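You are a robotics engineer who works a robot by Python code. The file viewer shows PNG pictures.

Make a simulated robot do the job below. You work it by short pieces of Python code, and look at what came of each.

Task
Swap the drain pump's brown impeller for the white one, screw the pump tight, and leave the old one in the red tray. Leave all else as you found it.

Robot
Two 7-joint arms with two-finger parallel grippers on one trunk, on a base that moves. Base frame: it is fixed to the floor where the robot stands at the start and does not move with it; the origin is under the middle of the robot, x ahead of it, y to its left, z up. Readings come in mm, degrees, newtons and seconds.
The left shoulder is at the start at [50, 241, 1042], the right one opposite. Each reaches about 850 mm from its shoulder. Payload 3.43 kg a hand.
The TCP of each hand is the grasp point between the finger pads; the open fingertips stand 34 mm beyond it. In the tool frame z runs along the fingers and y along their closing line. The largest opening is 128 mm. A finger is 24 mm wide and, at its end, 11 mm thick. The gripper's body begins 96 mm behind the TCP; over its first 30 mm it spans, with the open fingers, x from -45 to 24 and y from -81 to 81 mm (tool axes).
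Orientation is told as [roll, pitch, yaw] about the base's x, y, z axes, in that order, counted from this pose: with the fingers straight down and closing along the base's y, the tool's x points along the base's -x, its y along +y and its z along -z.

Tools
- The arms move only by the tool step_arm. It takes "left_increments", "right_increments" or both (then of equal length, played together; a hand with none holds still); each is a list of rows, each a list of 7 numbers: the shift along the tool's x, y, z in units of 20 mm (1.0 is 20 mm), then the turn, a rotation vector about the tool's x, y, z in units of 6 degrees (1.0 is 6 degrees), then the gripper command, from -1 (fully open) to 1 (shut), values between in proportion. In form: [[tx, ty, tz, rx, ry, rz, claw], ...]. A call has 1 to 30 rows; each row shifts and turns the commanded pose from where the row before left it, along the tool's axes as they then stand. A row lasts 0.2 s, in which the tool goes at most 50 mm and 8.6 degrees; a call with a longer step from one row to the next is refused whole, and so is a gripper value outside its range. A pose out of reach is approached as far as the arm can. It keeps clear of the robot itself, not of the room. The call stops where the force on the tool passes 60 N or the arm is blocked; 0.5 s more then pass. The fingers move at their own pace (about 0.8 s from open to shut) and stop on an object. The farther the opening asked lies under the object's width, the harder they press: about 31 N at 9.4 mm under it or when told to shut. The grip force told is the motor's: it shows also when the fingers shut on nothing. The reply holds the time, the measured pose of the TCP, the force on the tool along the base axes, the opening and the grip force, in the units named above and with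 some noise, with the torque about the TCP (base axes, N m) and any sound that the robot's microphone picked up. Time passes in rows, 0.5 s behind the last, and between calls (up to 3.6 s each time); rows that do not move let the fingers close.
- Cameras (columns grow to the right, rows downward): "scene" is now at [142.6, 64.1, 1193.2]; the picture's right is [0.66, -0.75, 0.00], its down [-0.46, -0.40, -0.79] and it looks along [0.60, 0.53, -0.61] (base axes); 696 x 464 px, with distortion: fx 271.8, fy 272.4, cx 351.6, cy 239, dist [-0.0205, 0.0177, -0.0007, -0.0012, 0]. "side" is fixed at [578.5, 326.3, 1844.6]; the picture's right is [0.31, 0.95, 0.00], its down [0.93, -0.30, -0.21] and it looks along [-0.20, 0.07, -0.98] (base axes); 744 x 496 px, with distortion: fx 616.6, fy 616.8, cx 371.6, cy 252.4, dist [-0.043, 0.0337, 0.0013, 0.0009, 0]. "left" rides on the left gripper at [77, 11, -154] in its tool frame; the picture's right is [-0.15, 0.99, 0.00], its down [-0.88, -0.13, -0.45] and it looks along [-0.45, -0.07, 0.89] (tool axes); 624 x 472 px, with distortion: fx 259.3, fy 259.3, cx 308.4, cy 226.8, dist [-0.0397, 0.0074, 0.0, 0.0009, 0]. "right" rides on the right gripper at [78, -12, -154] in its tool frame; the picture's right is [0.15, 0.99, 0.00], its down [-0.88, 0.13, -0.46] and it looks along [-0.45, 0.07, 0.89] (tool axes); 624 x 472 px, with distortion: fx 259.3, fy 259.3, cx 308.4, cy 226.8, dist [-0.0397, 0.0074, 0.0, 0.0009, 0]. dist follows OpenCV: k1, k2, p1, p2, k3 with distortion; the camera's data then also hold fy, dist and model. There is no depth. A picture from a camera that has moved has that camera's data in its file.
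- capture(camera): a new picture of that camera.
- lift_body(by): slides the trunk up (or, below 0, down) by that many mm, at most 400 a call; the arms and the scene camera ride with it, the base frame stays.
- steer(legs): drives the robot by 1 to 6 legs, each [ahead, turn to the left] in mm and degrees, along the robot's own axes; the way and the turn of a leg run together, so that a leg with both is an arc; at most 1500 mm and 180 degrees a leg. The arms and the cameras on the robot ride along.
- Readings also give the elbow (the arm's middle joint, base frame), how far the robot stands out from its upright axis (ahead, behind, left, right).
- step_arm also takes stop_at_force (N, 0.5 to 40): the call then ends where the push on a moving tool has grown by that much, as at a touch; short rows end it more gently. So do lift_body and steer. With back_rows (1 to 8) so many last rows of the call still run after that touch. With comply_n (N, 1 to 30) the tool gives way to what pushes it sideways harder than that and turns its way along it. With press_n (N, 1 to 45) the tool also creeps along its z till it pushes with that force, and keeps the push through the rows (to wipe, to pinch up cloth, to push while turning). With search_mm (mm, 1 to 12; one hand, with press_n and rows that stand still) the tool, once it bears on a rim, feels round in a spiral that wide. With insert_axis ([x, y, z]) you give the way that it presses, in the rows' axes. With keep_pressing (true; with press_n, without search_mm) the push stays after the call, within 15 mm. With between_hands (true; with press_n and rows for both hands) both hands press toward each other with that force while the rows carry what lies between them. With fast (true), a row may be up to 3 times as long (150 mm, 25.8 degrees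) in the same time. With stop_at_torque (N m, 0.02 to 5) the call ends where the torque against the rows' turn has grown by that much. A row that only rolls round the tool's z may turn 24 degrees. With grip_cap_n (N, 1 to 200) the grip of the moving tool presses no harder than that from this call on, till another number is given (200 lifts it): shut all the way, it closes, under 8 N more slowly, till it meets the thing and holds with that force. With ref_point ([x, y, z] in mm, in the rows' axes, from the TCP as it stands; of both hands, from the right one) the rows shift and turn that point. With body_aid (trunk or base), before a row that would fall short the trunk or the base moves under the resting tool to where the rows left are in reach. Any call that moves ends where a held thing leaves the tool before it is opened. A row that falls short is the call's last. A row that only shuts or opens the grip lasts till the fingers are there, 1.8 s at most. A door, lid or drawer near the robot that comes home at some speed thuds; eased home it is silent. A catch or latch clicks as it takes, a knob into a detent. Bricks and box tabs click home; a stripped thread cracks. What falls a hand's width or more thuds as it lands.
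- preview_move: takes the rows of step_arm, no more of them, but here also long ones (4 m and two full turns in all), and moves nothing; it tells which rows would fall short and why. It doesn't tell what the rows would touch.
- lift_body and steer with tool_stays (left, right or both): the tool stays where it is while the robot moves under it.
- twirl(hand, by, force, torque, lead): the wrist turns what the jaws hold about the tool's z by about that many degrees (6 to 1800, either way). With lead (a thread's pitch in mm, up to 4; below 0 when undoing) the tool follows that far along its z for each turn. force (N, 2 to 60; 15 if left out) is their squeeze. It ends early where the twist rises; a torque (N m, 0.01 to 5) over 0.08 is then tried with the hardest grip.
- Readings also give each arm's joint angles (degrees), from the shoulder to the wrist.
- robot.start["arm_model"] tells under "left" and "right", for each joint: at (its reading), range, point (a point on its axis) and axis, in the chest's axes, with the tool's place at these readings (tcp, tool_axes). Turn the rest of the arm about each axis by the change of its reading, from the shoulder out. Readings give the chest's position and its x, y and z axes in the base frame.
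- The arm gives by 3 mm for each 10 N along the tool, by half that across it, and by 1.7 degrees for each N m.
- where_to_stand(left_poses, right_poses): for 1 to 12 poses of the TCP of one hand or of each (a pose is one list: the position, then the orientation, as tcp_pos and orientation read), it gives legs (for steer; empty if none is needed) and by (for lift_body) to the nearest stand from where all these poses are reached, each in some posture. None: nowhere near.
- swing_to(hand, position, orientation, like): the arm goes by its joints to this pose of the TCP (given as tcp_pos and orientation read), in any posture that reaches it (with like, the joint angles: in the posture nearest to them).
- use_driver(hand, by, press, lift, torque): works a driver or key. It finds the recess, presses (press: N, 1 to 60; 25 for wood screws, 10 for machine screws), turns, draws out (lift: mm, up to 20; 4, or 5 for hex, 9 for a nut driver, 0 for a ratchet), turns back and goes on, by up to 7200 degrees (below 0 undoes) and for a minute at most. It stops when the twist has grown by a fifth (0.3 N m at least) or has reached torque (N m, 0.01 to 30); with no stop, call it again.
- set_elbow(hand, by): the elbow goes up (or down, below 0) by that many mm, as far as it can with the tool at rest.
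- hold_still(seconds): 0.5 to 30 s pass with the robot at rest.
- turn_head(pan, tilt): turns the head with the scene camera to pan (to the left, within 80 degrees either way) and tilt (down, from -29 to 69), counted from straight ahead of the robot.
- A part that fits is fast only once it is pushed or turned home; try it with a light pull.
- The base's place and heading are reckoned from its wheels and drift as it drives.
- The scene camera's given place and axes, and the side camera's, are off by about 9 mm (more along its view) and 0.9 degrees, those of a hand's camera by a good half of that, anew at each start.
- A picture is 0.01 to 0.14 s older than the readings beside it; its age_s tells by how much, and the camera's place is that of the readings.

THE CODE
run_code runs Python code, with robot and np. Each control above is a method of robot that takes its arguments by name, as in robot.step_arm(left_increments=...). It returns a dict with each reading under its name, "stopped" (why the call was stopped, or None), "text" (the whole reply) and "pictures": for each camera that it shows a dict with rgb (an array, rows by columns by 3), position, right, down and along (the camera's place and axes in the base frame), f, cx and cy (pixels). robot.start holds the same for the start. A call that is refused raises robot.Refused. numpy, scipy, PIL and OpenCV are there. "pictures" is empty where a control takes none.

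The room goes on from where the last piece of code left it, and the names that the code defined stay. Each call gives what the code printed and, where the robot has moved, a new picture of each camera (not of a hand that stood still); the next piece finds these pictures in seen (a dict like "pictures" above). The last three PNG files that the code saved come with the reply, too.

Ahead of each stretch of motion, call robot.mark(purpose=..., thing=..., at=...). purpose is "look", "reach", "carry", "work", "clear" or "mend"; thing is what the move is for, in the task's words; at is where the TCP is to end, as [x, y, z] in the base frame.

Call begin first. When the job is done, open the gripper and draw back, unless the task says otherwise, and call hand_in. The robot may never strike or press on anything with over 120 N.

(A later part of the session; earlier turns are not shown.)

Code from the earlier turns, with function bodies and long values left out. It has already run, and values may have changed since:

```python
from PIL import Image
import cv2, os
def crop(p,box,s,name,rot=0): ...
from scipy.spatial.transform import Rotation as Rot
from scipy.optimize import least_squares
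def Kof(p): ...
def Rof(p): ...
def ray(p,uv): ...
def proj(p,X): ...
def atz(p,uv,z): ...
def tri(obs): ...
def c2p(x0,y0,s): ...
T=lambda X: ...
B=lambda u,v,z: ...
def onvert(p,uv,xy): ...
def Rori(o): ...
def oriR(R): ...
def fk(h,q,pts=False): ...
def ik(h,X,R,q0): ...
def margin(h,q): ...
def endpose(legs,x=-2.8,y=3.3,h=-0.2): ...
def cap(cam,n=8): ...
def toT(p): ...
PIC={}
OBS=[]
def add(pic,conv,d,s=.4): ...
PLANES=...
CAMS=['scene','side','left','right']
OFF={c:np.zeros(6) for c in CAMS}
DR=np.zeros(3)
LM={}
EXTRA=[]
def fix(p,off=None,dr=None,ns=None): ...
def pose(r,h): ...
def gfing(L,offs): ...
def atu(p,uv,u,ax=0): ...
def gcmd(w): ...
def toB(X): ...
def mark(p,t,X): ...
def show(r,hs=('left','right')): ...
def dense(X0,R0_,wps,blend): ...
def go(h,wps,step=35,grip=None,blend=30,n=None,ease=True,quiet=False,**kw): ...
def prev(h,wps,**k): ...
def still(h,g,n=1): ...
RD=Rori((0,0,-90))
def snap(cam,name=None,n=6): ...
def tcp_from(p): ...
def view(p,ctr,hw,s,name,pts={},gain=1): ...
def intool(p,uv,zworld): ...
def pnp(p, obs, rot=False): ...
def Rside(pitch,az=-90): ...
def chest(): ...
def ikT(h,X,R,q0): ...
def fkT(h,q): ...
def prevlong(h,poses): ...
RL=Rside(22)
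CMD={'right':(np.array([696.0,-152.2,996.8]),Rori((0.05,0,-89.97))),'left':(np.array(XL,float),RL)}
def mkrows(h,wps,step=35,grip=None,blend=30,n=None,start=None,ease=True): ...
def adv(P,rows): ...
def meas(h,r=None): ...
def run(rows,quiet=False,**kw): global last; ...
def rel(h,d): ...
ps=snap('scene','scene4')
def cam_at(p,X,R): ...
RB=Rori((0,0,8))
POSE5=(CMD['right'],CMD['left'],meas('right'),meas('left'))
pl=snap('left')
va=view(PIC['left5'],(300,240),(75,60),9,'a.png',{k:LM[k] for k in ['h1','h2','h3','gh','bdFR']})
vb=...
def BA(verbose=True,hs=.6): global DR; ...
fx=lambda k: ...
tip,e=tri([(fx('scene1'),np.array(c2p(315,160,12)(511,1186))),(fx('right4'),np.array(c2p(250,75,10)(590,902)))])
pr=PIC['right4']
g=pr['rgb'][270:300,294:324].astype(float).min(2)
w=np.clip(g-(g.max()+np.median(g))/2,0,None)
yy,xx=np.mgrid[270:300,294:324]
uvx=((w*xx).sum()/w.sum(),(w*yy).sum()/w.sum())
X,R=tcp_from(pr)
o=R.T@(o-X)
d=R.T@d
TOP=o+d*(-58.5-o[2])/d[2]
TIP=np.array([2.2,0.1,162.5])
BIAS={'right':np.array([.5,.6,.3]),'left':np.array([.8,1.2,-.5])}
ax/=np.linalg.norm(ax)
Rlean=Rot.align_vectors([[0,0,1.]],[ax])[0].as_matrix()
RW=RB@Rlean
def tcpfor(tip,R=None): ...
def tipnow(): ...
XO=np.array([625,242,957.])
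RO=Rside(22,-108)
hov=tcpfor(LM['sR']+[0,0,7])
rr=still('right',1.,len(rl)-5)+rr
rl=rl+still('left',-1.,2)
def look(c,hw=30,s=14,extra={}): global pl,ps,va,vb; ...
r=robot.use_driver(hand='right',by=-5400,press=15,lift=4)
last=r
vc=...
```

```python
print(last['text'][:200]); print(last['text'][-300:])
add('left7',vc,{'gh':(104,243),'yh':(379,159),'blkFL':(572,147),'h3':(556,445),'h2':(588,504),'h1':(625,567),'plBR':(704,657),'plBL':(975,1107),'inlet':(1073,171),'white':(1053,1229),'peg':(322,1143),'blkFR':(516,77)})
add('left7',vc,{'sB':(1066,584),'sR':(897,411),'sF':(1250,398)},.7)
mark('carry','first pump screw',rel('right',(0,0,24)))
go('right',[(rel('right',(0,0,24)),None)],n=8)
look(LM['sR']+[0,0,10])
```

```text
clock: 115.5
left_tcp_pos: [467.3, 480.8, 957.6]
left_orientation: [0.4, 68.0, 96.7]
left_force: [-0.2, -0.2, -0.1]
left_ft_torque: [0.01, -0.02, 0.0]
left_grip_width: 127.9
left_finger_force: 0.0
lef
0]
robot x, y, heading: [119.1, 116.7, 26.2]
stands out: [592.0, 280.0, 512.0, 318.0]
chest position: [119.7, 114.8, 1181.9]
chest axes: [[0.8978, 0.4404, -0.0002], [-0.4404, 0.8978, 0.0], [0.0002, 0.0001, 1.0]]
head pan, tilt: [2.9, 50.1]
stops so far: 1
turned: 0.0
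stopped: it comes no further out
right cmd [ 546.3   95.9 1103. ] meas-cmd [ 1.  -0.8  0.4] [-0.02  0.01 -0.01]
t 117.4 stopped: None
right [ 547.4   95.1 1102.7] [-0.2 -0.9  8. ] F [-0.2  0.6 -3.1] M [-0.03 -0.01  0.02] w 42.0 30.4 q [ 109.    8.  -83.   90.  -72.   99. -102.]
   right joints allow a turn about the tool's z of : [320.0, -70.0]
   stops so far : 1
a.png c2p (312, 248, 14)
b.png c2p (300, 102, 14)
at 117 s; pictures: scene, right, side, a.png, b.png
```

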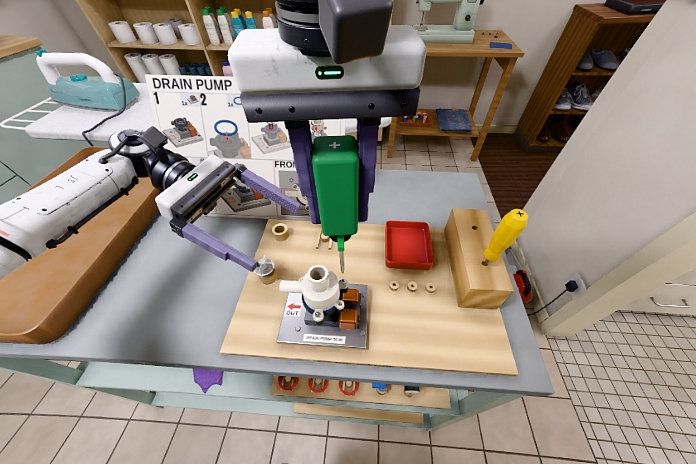

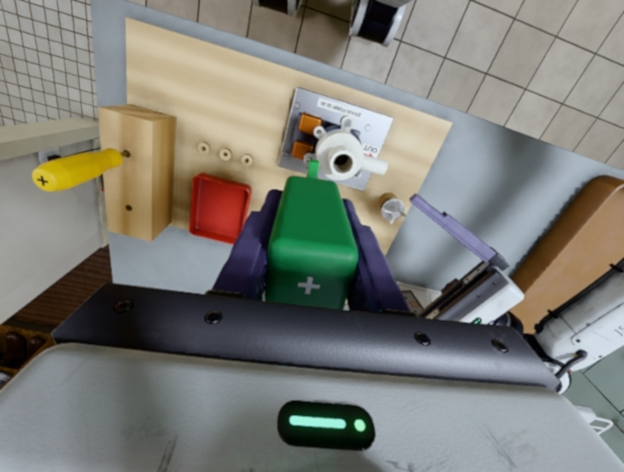

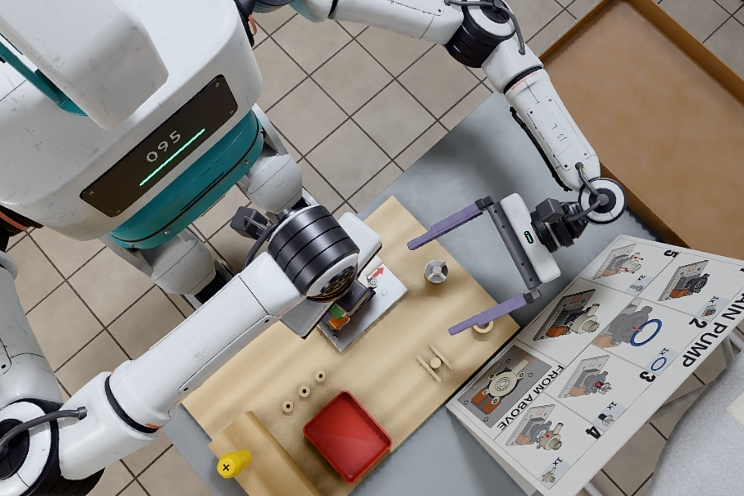

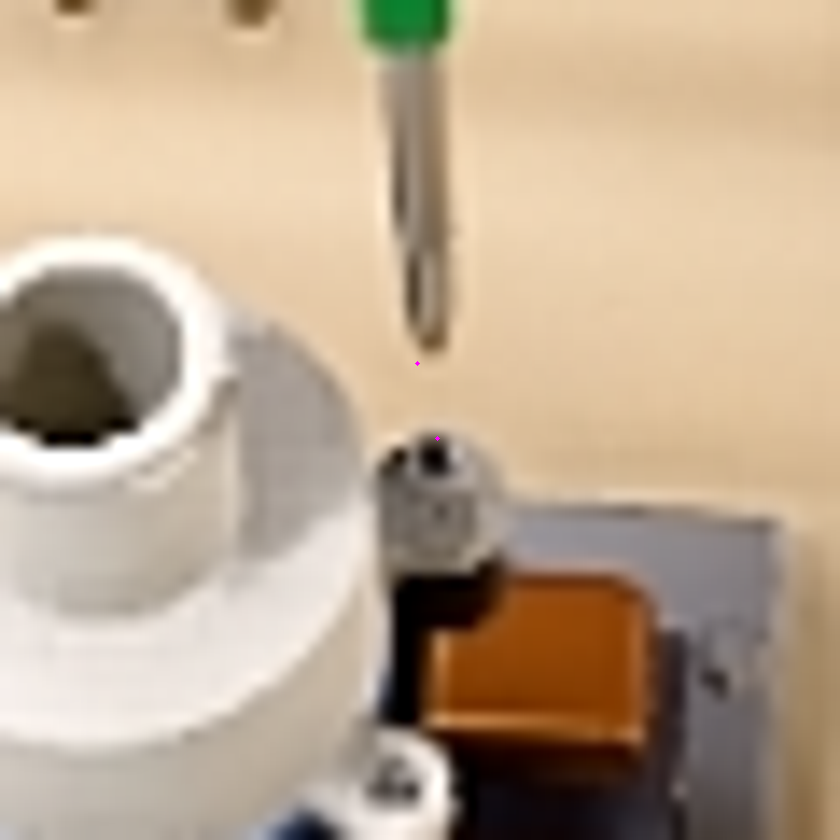

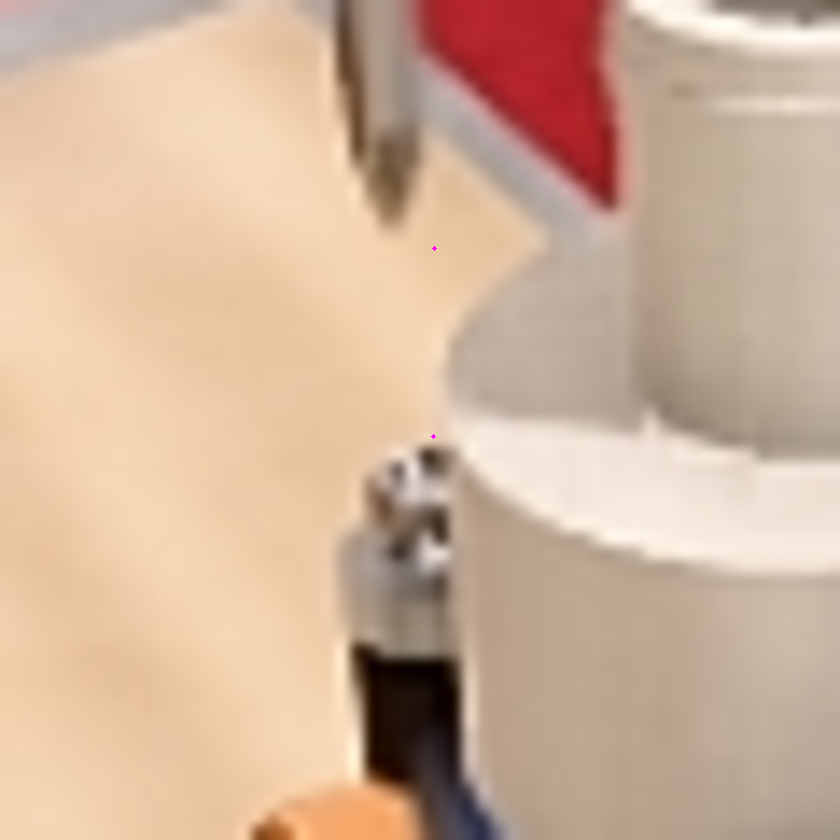

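```python
BA()
FL=fx('left7'); FS=fx('scene1')
print('tip',tri([(FS,np.array(va(431,352))),(FL,np.array(vb(393,228)))]),tipnow())
print('head',tri([(FS,np.array(va(433,458))),(FL,np.array(vb(420,465)))]))
def vw(rgb,F,ctr,hw,s,pts=[],gain=1):
    c=proj(F,ctr); x0,y0=int(c[0]-hw),int(c[1]-hw)
    im=Image.fromarray(rgb).crop((x0,y0,x0+2*hw,y0+2*hw)); im=np.array(im.resize((im.width*s,im.height*s),Image.BICUBIC))
    if gain!=1: im=(255*(im/255.)**(1/gain)).astype(np.uint8)
    for X in pts:
        uv=proj(F,X); cv2.circle(im,(int(round((uv[0]-x0+.5)*s)),int(round((uv[1]-y0+.5)*s))),2,(255,0,255),-1)
    return im,c2p(x0,y0,s)
def look(c,hw=24,s=16,extra=[],name='a.png'):
    global ps,pl,va,vb
    ps=snap('scene'); pl=snap('left'); pts=[tipnow(),c]+list(extra); m=(np.array(c)*2+tipnow())/3
    a,va=vw(ps['rgb'],FS,m,hw,s,pts); b,vb0=vw(pl['rgb'],FL,m,hw,s,pts); W=a.shape[1]
    vb=lambda u,v:vb0(u-W,v)
    Image.fromarray(np.hstack([a,b])).save(name)
look(LM['sR'],hw=20,s=20)
a,_=vw(PIC['left7']['rgb'],FL,LM['sR'],14,28,[LM['sR']]); b,_=vw(pl['rgb'],FL,LM['sR'],14,28,[LM['sR'],LM['sR']+[0,0,5]]); Image.fromarray(np.hstack([a,b])).save('b.png')
crop(PIC['scene2'],(190,155,215,175),36,'c.png')
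```

```text
left0 rms 0.3 [-0.09  0.16 -0.25] [0.05 0.03 0.01] []
left1 rms 0.23 [ 0.04 -0.34  0.22] [-0.09  0.    0.02] []
left3 rms 0.12 [ 0.13 -0.2   0.06] [-0.02 -0.01 -0.  ] []
left4 rms 0.21 [-0.54 -0.15  0.07] [-0.01  0.02 -0.03] []
left5 rms 0.09 [-0.11  0.05 -0.04] [0.02 0.02 0.  ] []
left6 rms 0.18 [-0.3   0.11 -0.04] [-0.    0.   -0.01] []
left7 rms 0.32 [-0.12  0.36 -0.9 ] [ 0.11 -0.04 -0.06] [('sR', array([1.3, 0.4]))]
right0 rms 0.33 [ 0.1  -0.19  0.06] [-0.01  0.   -0.03] []
right1 rms 0.25 [0.72 0.07 0.79] [-0.01 -0.08  0.01] []
right2 rms 0.13 [-0.27  0.71 -0.03] [ 0.06 -0.01 -0.04] []
right4 rms 0.19 [0.21 0.05 0.01] [-0.03 -0.02 -0.  ] []
right5 rms 0.2 [0.45 0.11 0.11] [ 0.   -0.01  0.02] []
scene0 rms 0.23 [-0.01  0.01 -0.04] [0.01 0.01 0.  ] []
scene1 rms 0.2 [ 0.   -0.07  0.03] [-0.01 -0.01 -0.01] []
side0 rms 0.23 [-0. -0.  0.] [-0. -0. -0.] []
scene [ 2.83  0.28 18.38 -0.47  0.01  0.44]
side [-1.81 -0.68 -3.58 -0.3   0.04  0.09]
left [-0.78  1.62  5.99 -0.16 -0.12 -0.01]
right [ 0.95 -0.51 -0.85 -0.04 -0.2   0.27]
{'b1': [493.3, 169.5, 844.6], 'b3': [493.1, 59.3, 844.5], 'bdFR': [450.3, -191.3, 829.3], 'blkBL': [749.7, -117.0, 899.0], 'blkFL': [559.5, -116.2, 899.1], 'blkFR': [559.7, -185.5, 899.1], 'cup': [708.9, 252.1, 850.8], 'gh': [697.4, -151.4, 899.2], 'gtop': [697.0, -152.9, 1055.6], 'h1': [594.1, 2.3, 837.9], 'h2': [594.3, -32.6, 837.9], 'h3': [594.3, -67.6, 837.9], 'inlet': [528.9, 127.4, 967.9], 'peg': [704.6, 152.4, 840.4], 'pin': [511.2, 96.1, 912.8], 'plBL': [588.2, 201.9, 841.0], 'plBR': [588.7, 53.3, 840.9], 'plFL': [470.3, 201.6, 840.9], 'plFR': [470.1, 52.6, 840.9], 'sB': [547.7, 160.1, 914.5], 'sF': [491.1, 127.4, 914.4], 'sR': [547.9, 94.6, 914.5], 'tip5': [552.9, 70.8, 973.1], 'white': [599.1, 252.4, 884.7], 'yel': [610.7, -153.4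, 1025.4], 'yh': [612.4, -151.4, 899.1]}
tip (array([549.24,  94.92, 940.59]), [array([-0.,  0.]), array([-0., -0.])]) [547.12  96.23 940.82]
head (array([548.48,  95.12, 919.63]), [array([ 0.1, -0.1]), array([0.2, 0.1])])
at 117 s; pictures: a.png, b.png, c.png
```

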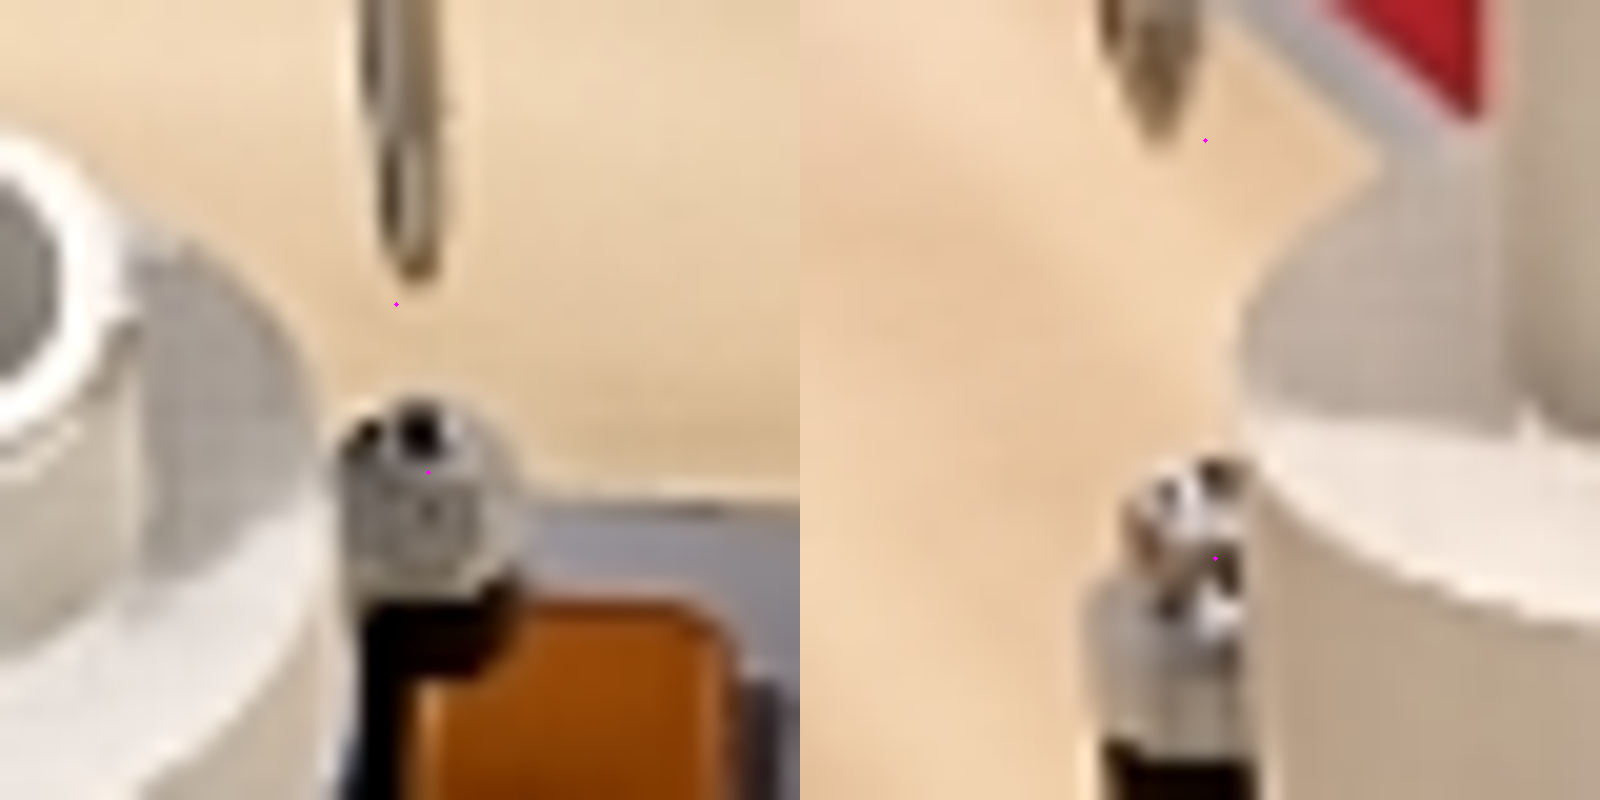

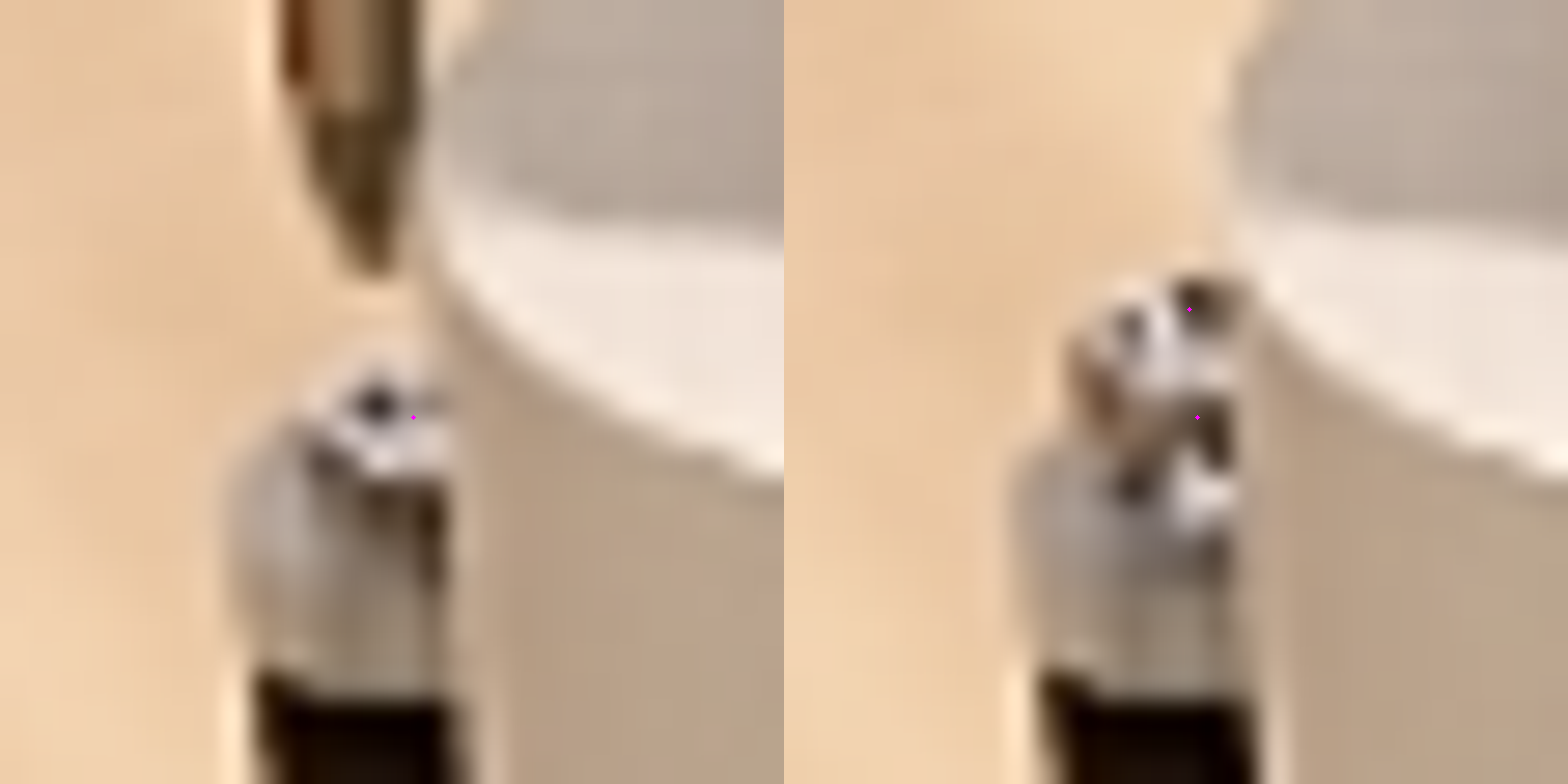

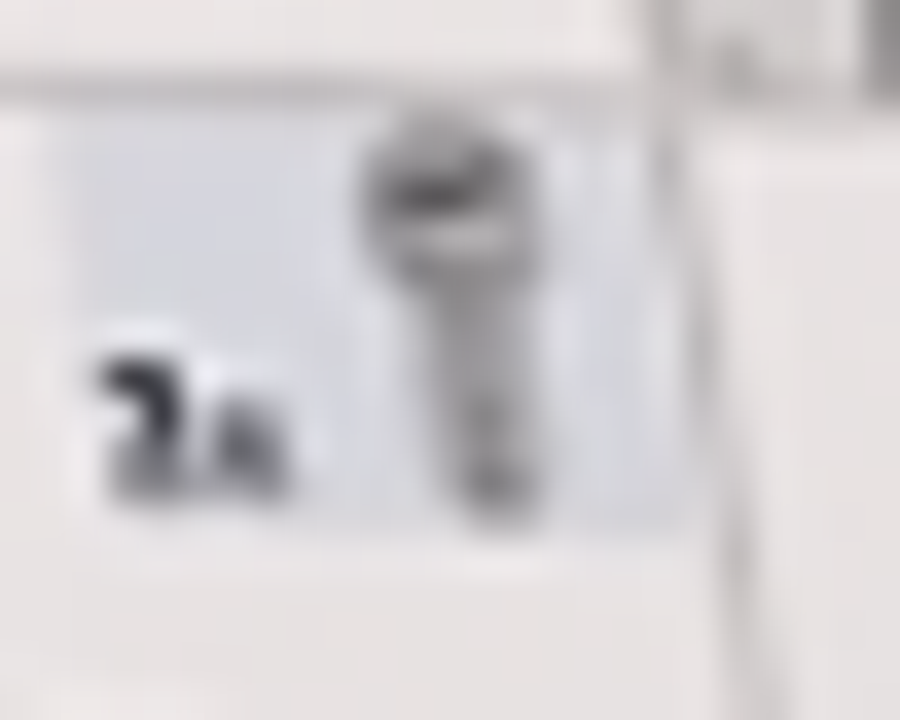

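```python
def cross(p):
    g=p['rgb'][270:300,294:324].astype(float).min(2); w=np.clip(g-(g.max()+np.median(g))/2,0,None); yy,xx=np.mgrid[270:300,294:324]
    im=p['rgb'][150:200,280:345].astype(float); m=np.clip((im[...,1]-np.maximum(im[...,0],im[...,2])-10)/25,0,1)
    col=m[:,30:36].sum(0).mean(); row=(m[16:22]*np.arange(65)).sum()/max(m[16:22].sum(),1e-6); body=m[:,15:24].sum(0).mean()
    return np.array([(w*xx).sum()/w.sum(),(w*yy).sum()/w.sum(),200-col,280+row,200-body])
print(cross(PIC['right5']),cross(PIC['right7']),cross(snap('right')))
def settip(t): CMD['right']=(CMD['right'][0]+np.array(t)-tipnow(),CMD['right'][1])
settip([549.1,95.0,940.6])
hov=tcpfor([548.3,94.9,925])
mark('mend','first pump screw',hov+[0,0,12])
go('right',[(hov,RW)],n=4)
def drv(**k):
    global last
    t0=last['clock']; r=robot.use_driver(hand='right',**k); last=r; show(r,['right']); m=meas('right'); CMD['right']=(m[0]-BIAS['right'],m[1]); print('took',r['clock']-t0,'tip',tipnow()); return r
drv(by=-360,press=6,lift=20)
look(LM['sR']+[0,0,5])
```

```text
[308.68 283.83 170.79 311.64 176.19] [308.82 284.17 158.79 312.95 176.04] [308.55 284.6  159.07 312.91 176.52]
right cmd [ 549.1   94.6 1087.2] meas-cmd [-1.1  1.9  0.1] [-0.   -0.07  0.03]
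t 118.4 stopped: None
right [ 547.6   97.  1087.1] [-0.1 -0.4  8. ] F [-0.5 -1.  -3.3] M [ 0.01 -0.03  0.01] w 42.0 30.7 q [ 108.    8.  -84.   91.  -73.   98. -102.]
   right joints allow a turn about the tool's z of : [320.0, -70.0]
   stops so far : 1
t 211.1 stopped: the bit has found no recess
right [ 546.4   95.4 1081.2] [  0.4  -0.8 -57.8] F [-0.7 -0.1 -3.3] M [-0.   -0.01  0.01] w 42.0 30.6 q [110.   8. -88.  92. -71.  95. -36.]
   stops so far : 1
   turned : 0.0
took 92.69999999999999 tip [548.44  95.62 918.44]
at 211 s; pictures: scene, right, side, a.png
```

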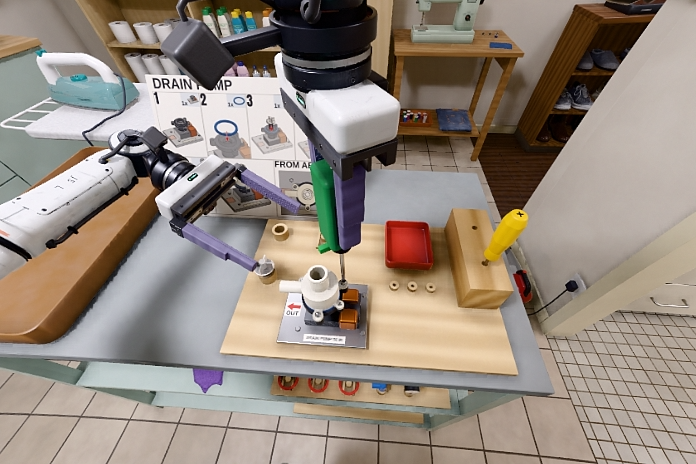

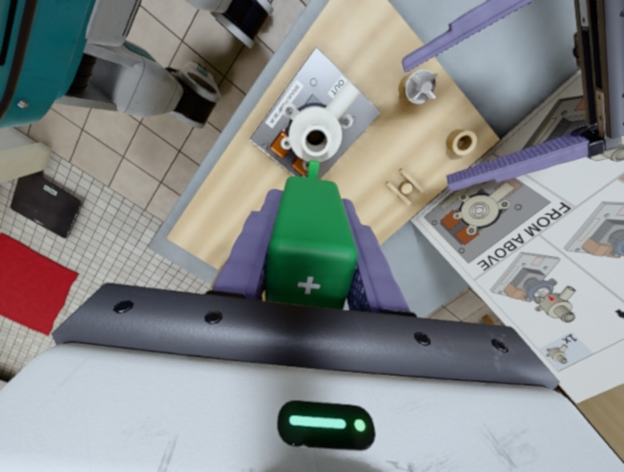

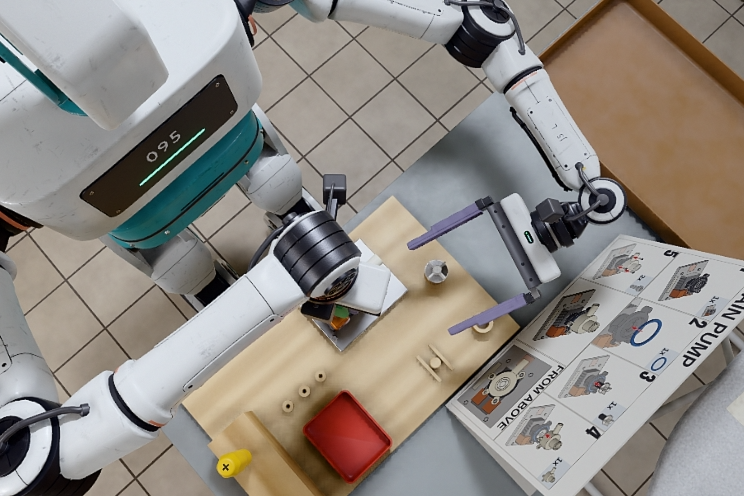

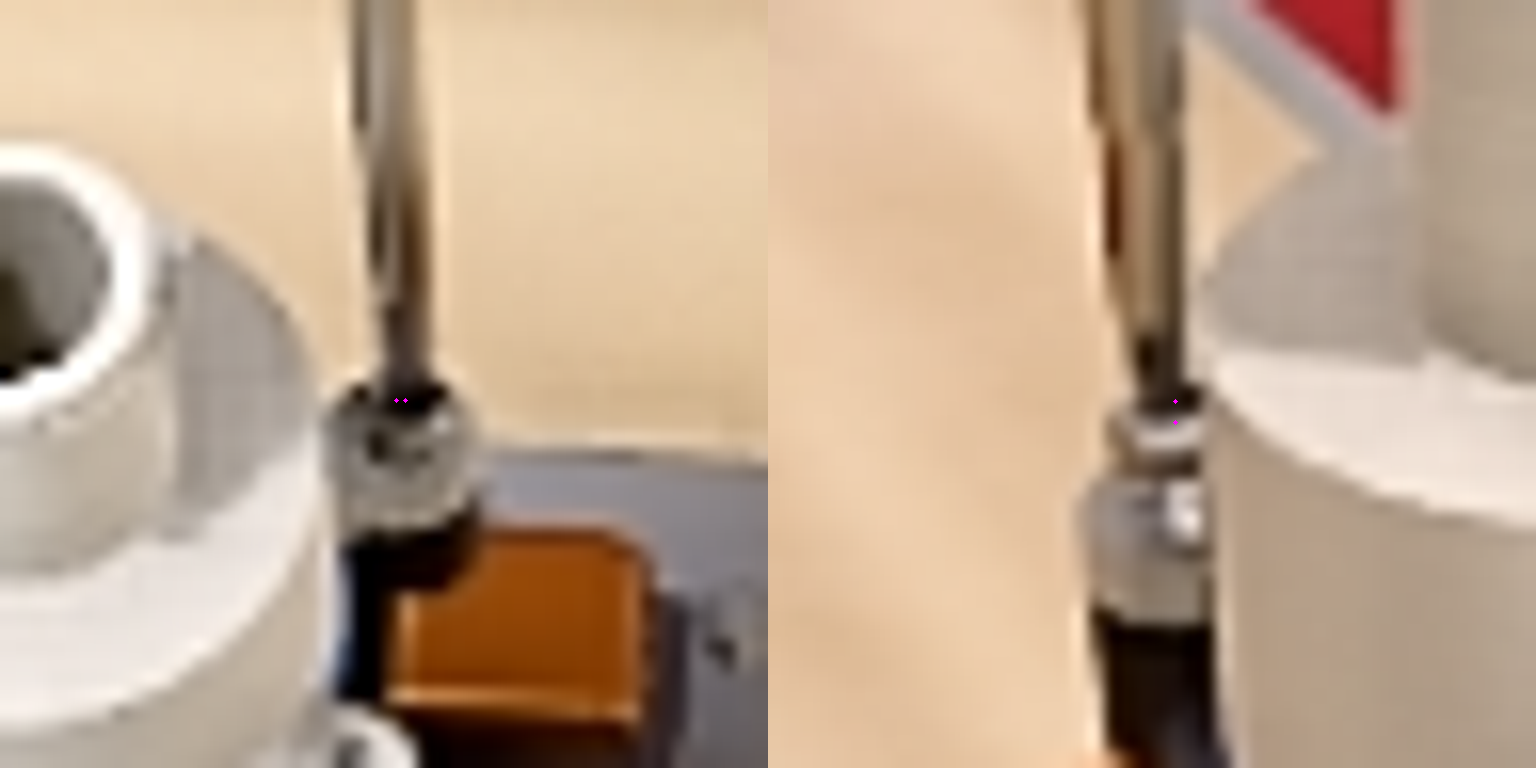

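```python
mark('mend','first pump screw',CMD['right'][0])
def resync():
    m=meas('right'); CMD['right']=(m[0]-BIAS['right'],m[1]); print('tip',tipnow())
r=run({'right':still('right',1.,12)},press_n=14); resync()
look(LM['sR']+[0,0,5],hw=20,s=20)
```

```text
t 213.8 stopped: None
right [ 546.3   95.4 1078.6] [  0.7  -0.7 -58. ] F [-1.4  0.3  9.5] M [-0.    0.01 -0.03] w 42.0 31.0 q [110.   8. -88.  92. -71.  94. -36.]
   left_mean force : [-0.02, -0.22, 0.0]
   right_mean force : [-0.26, -0.59, 9.68]
   right joints allow a turn about the tool's z of : [250.0, -140.0]
   stops so far : 1
tip [547.65  96.46 916.23]
at 214 s; pictures: scene, side, a.png
```

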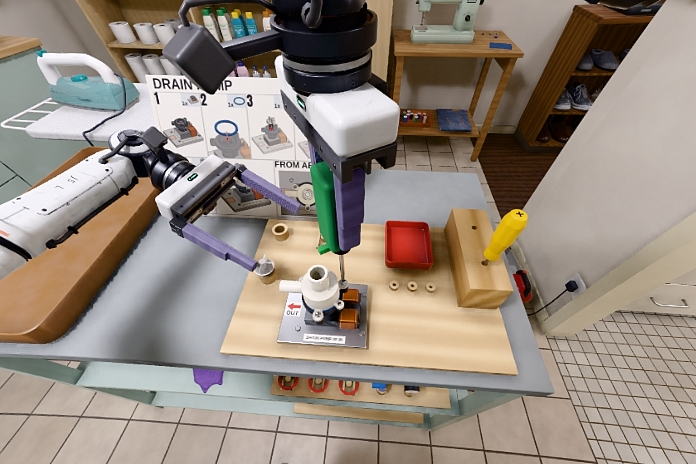

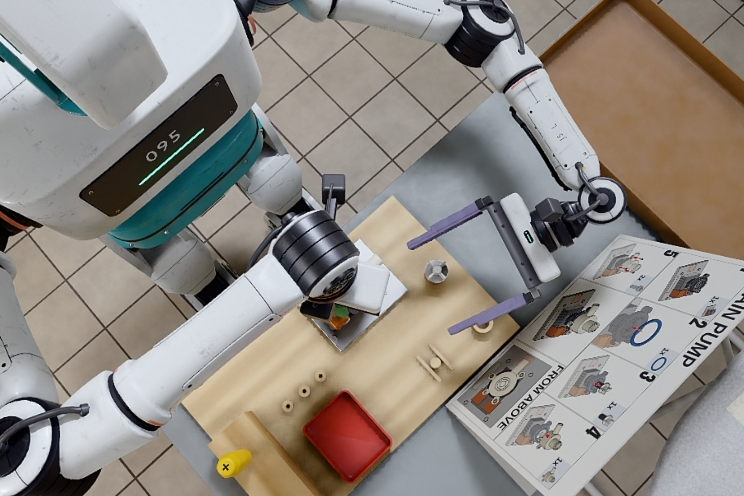

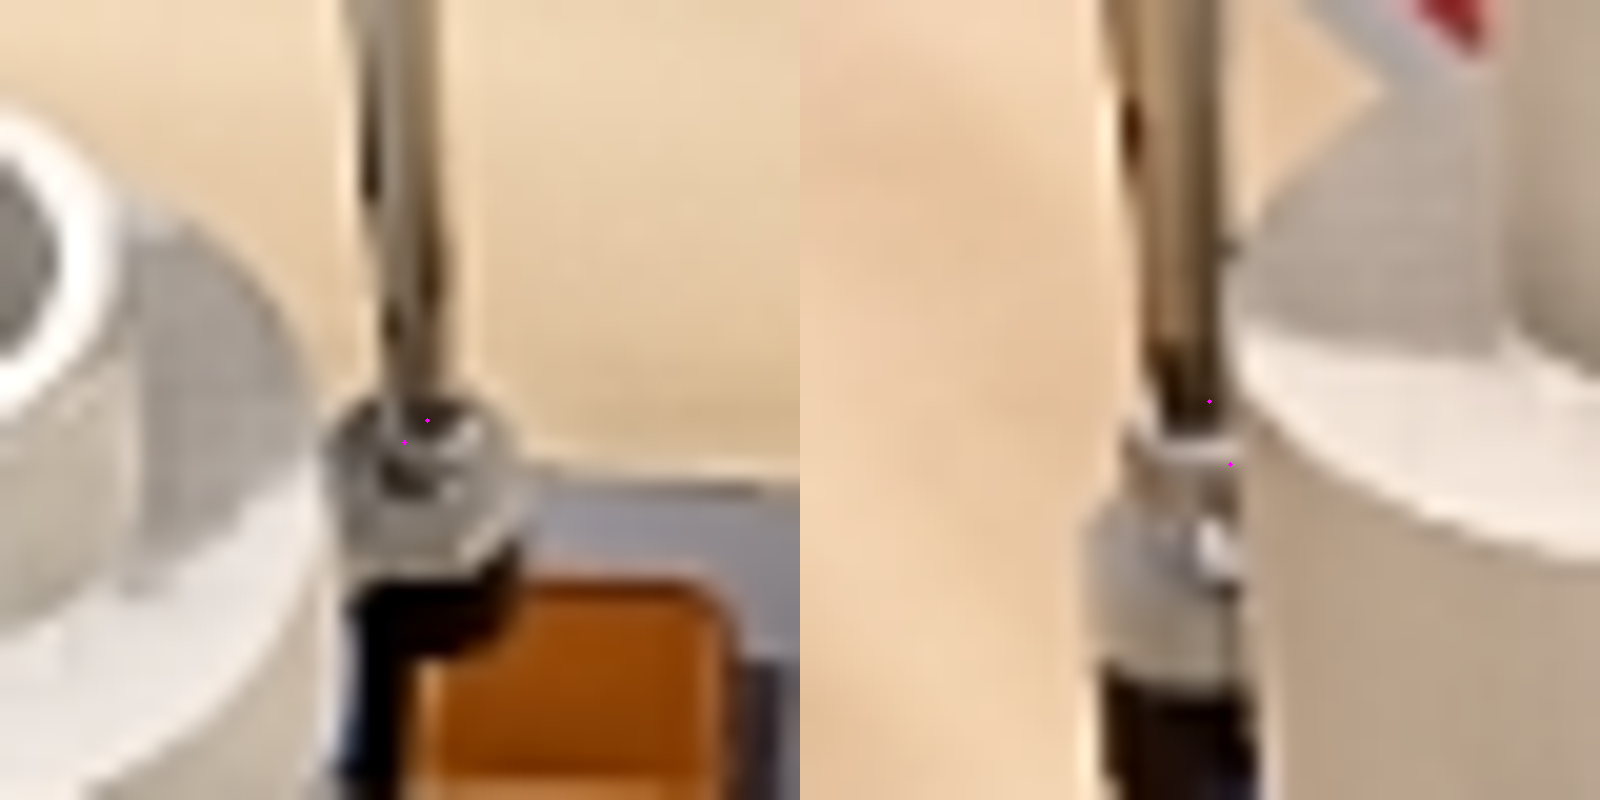

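```python
ims=[];ims2=[]
for i in range(3):
    r=robot.hold_still(seconds=0.6); last=r; show(r,['right'])
    ims.append(vw(snap('left')['rgb'],FL,LM['sR']+[0,0,8],12,20)[0]); ims2.append(vw(snap('scene')['rgb'],FS,LM['sR']+[0,0,8],12,20)[0])
Image.fromarray(np.vstack([np.hstack(ims),np.hstack(ims2)])).save('a.png')
```

```text
t 218.3 stopped: None
right [ 546.3   95.4 1078.6] [  0.7  -0.7 -58. ] F [-0.6  0.4  8.1] M [-0.    0.02  0.  ] w 42.0 31.2 q [110.   8. -88.  92. -71.  94. -36.]
   left_mean force : [-0.12, 0.08, 0.31]
   right_mean force : [-0.19, -0.06, 9.44]
   stops so far : 1
t 219.3 stopped: None
right [ 546.3   95.6 1078.6] [  0.8  -0.7 -58. ] F [ 0.3 -0.   8.9] M [-0.02  0.08  0.  ] w 42.0 30.9 q [110.   8. -88.  92. -71.  94. -36.]
   left_mean force : [0.16, -0.04, 0.13]
   right_mean force : [-0.67, -0.43, 9.5]
   stops so far : 1
t 220.3 stopped: None
right [ 546.4   95.4 1078.6] [  0.7  -0.7 -58. ] F [-0.9 -0.6  9.2] M [ 0.02  0.01 -0.04] w 42.0 31.2 q [110.   8. -88.  92. -71.  94. -36.]
   left_mean force : [-0.19, -0.27, -0.3]
   right_mean force : [-0.41, -0.38, 9.32]
   stops so far : 1
at 221 s; pictures: scene, side, a.png
```

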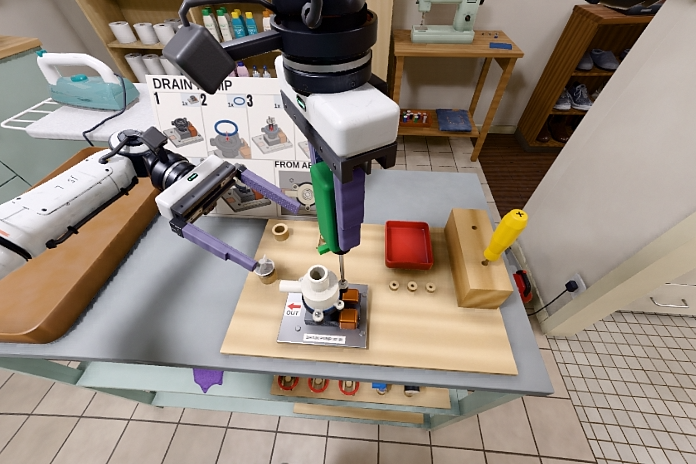

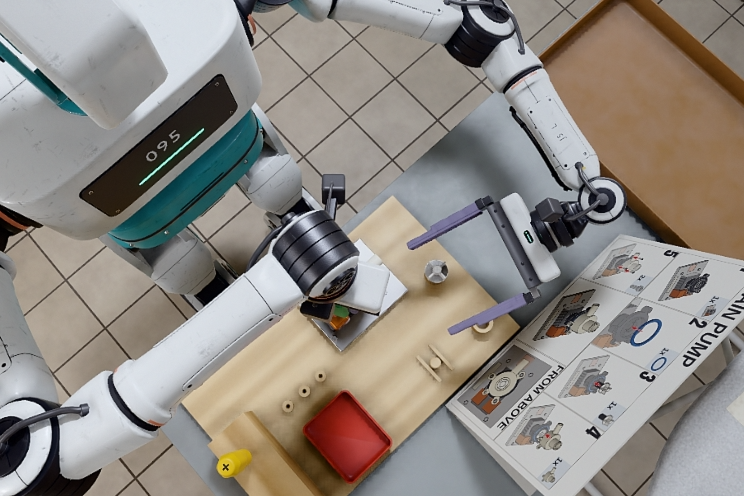

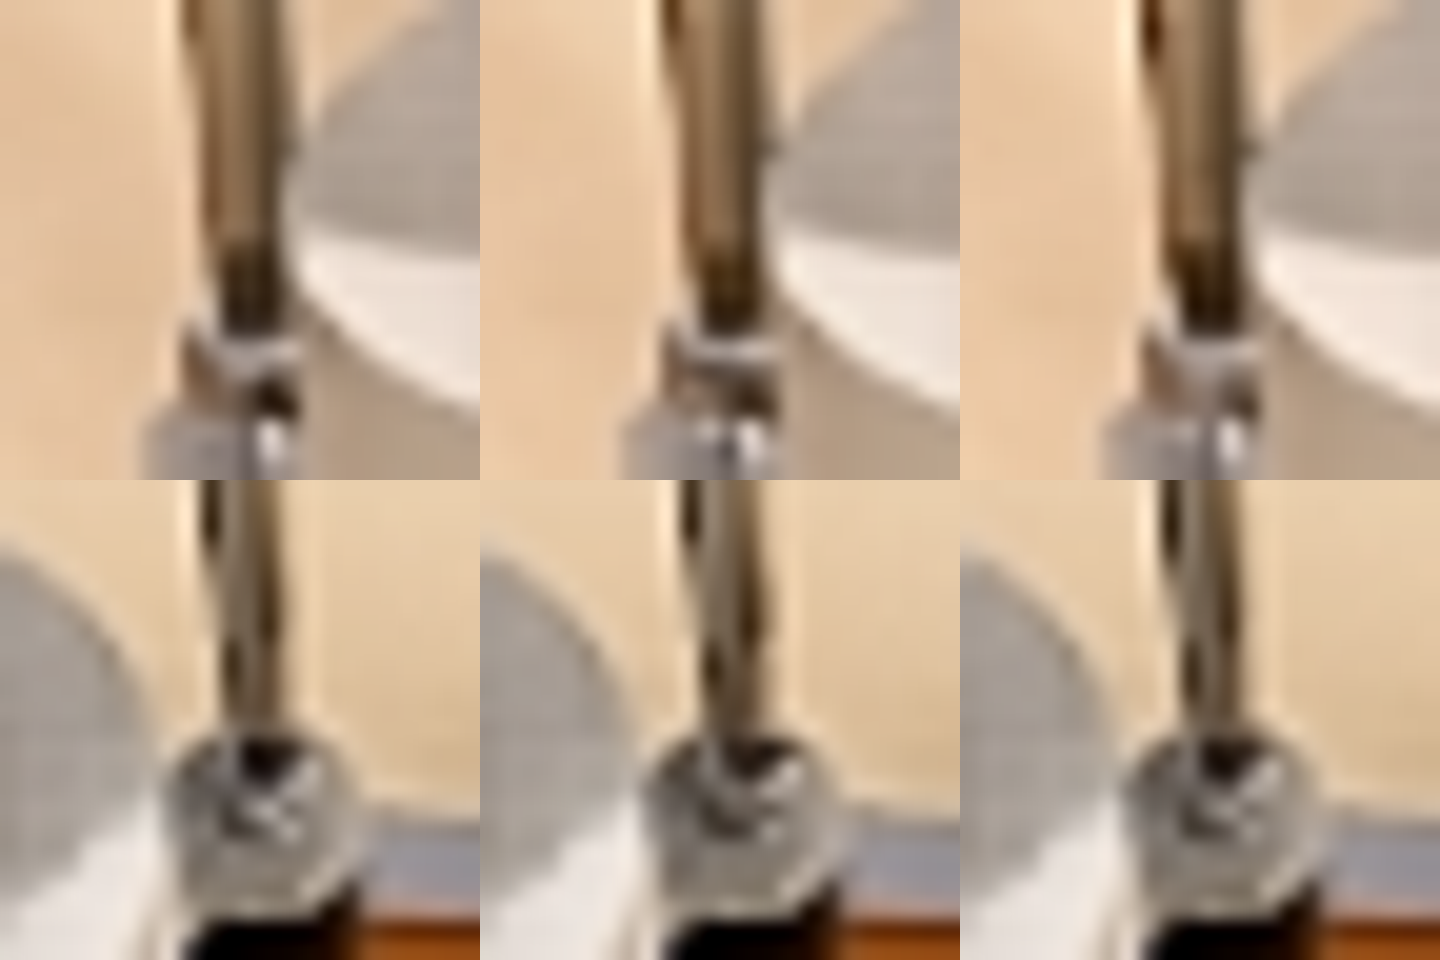

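```python
mark('work','first pump screw',rel('right',(-1.2,-.8,8)))
go('right',[(rel('right',(-1.2,-.8,0.3)),None),(rel('right',(-1.2,-.8,8)),None)],n=12,blend=0,ease=False)
look(LM['sR']+[0,0,5],hw=20,s=20,extra=[LM['sR']+[0,0,k] for k in(15,25)])
```

```text
right cmd [ 544.4   93.8 1086.4] meas-cmd [ 1.2  0.7 -5.6] [0.04 0.2  0.19]
t 223.6 stopped: None
right [ 545.2   94.4 1081. ] [  0.5  -0.6 -57.8] F [ 0.6  0.9 -3.6] M [ 0.1  -0.18  0.  ] w 42.0 31.3 q [110.   8. -87.  92. -71.  95. -36.]
   right joints allow a turn about the tool's z of : [250.0, -140.0]
   stops so far : 1
at 224 s; pictures: scene, side, a.png
```

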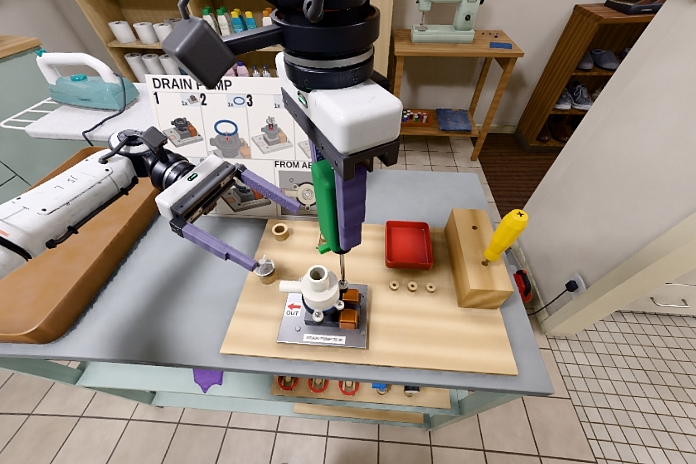

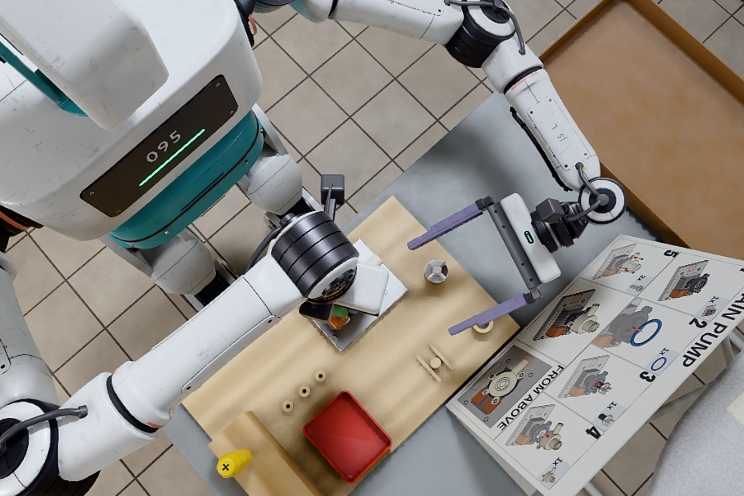

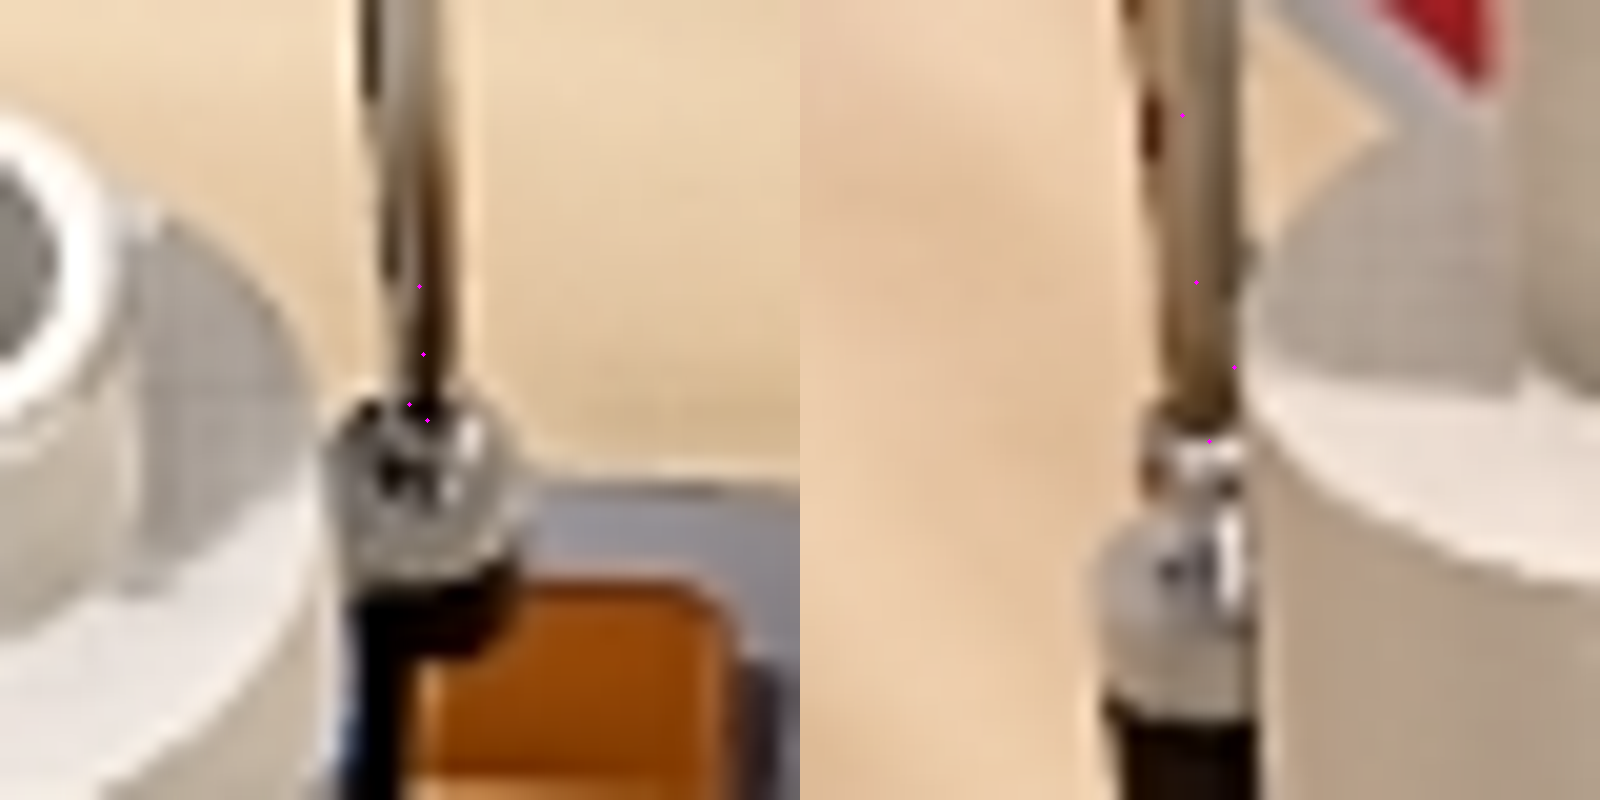

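```python
CMD['right']=(CMD['right'][0]+[0.7,0,-5.7],CMD['right'][1])
mark('work','first pump screw',rel('right',(.9,.55,4)))
go('right',[(rel('right',(.9,.55,0)),None),(rel('right',(.9,.55,4)),None)],n=6,blend=0,ease=False)
look(LM['sR']+[0,0,5],hw=20,s=20,extra=[LM['sR']+[0,0,k] for k in(15,25)])
```

```text
right cmd [ 546.    94.3 1084.7] meas-cmd [ 1.2 -0.5  0.1] [-0.2   0.39  0.16]
t 225.0 stopped: None
right [ 546.2   93.8 1084.3] [  0.2  -0.6 -57.8] F [-0.6  0.6 -3.7] M [-0.01  0.    0.01] w 42.0 31.1 q [110.   8. -87.  91. -71.  95. -36.]
   right joints allow a turn about the tool's z of : [250.0, -140.0]
   stops so far : 1
at 225 s; pictures: scene, right, side, a.png
```

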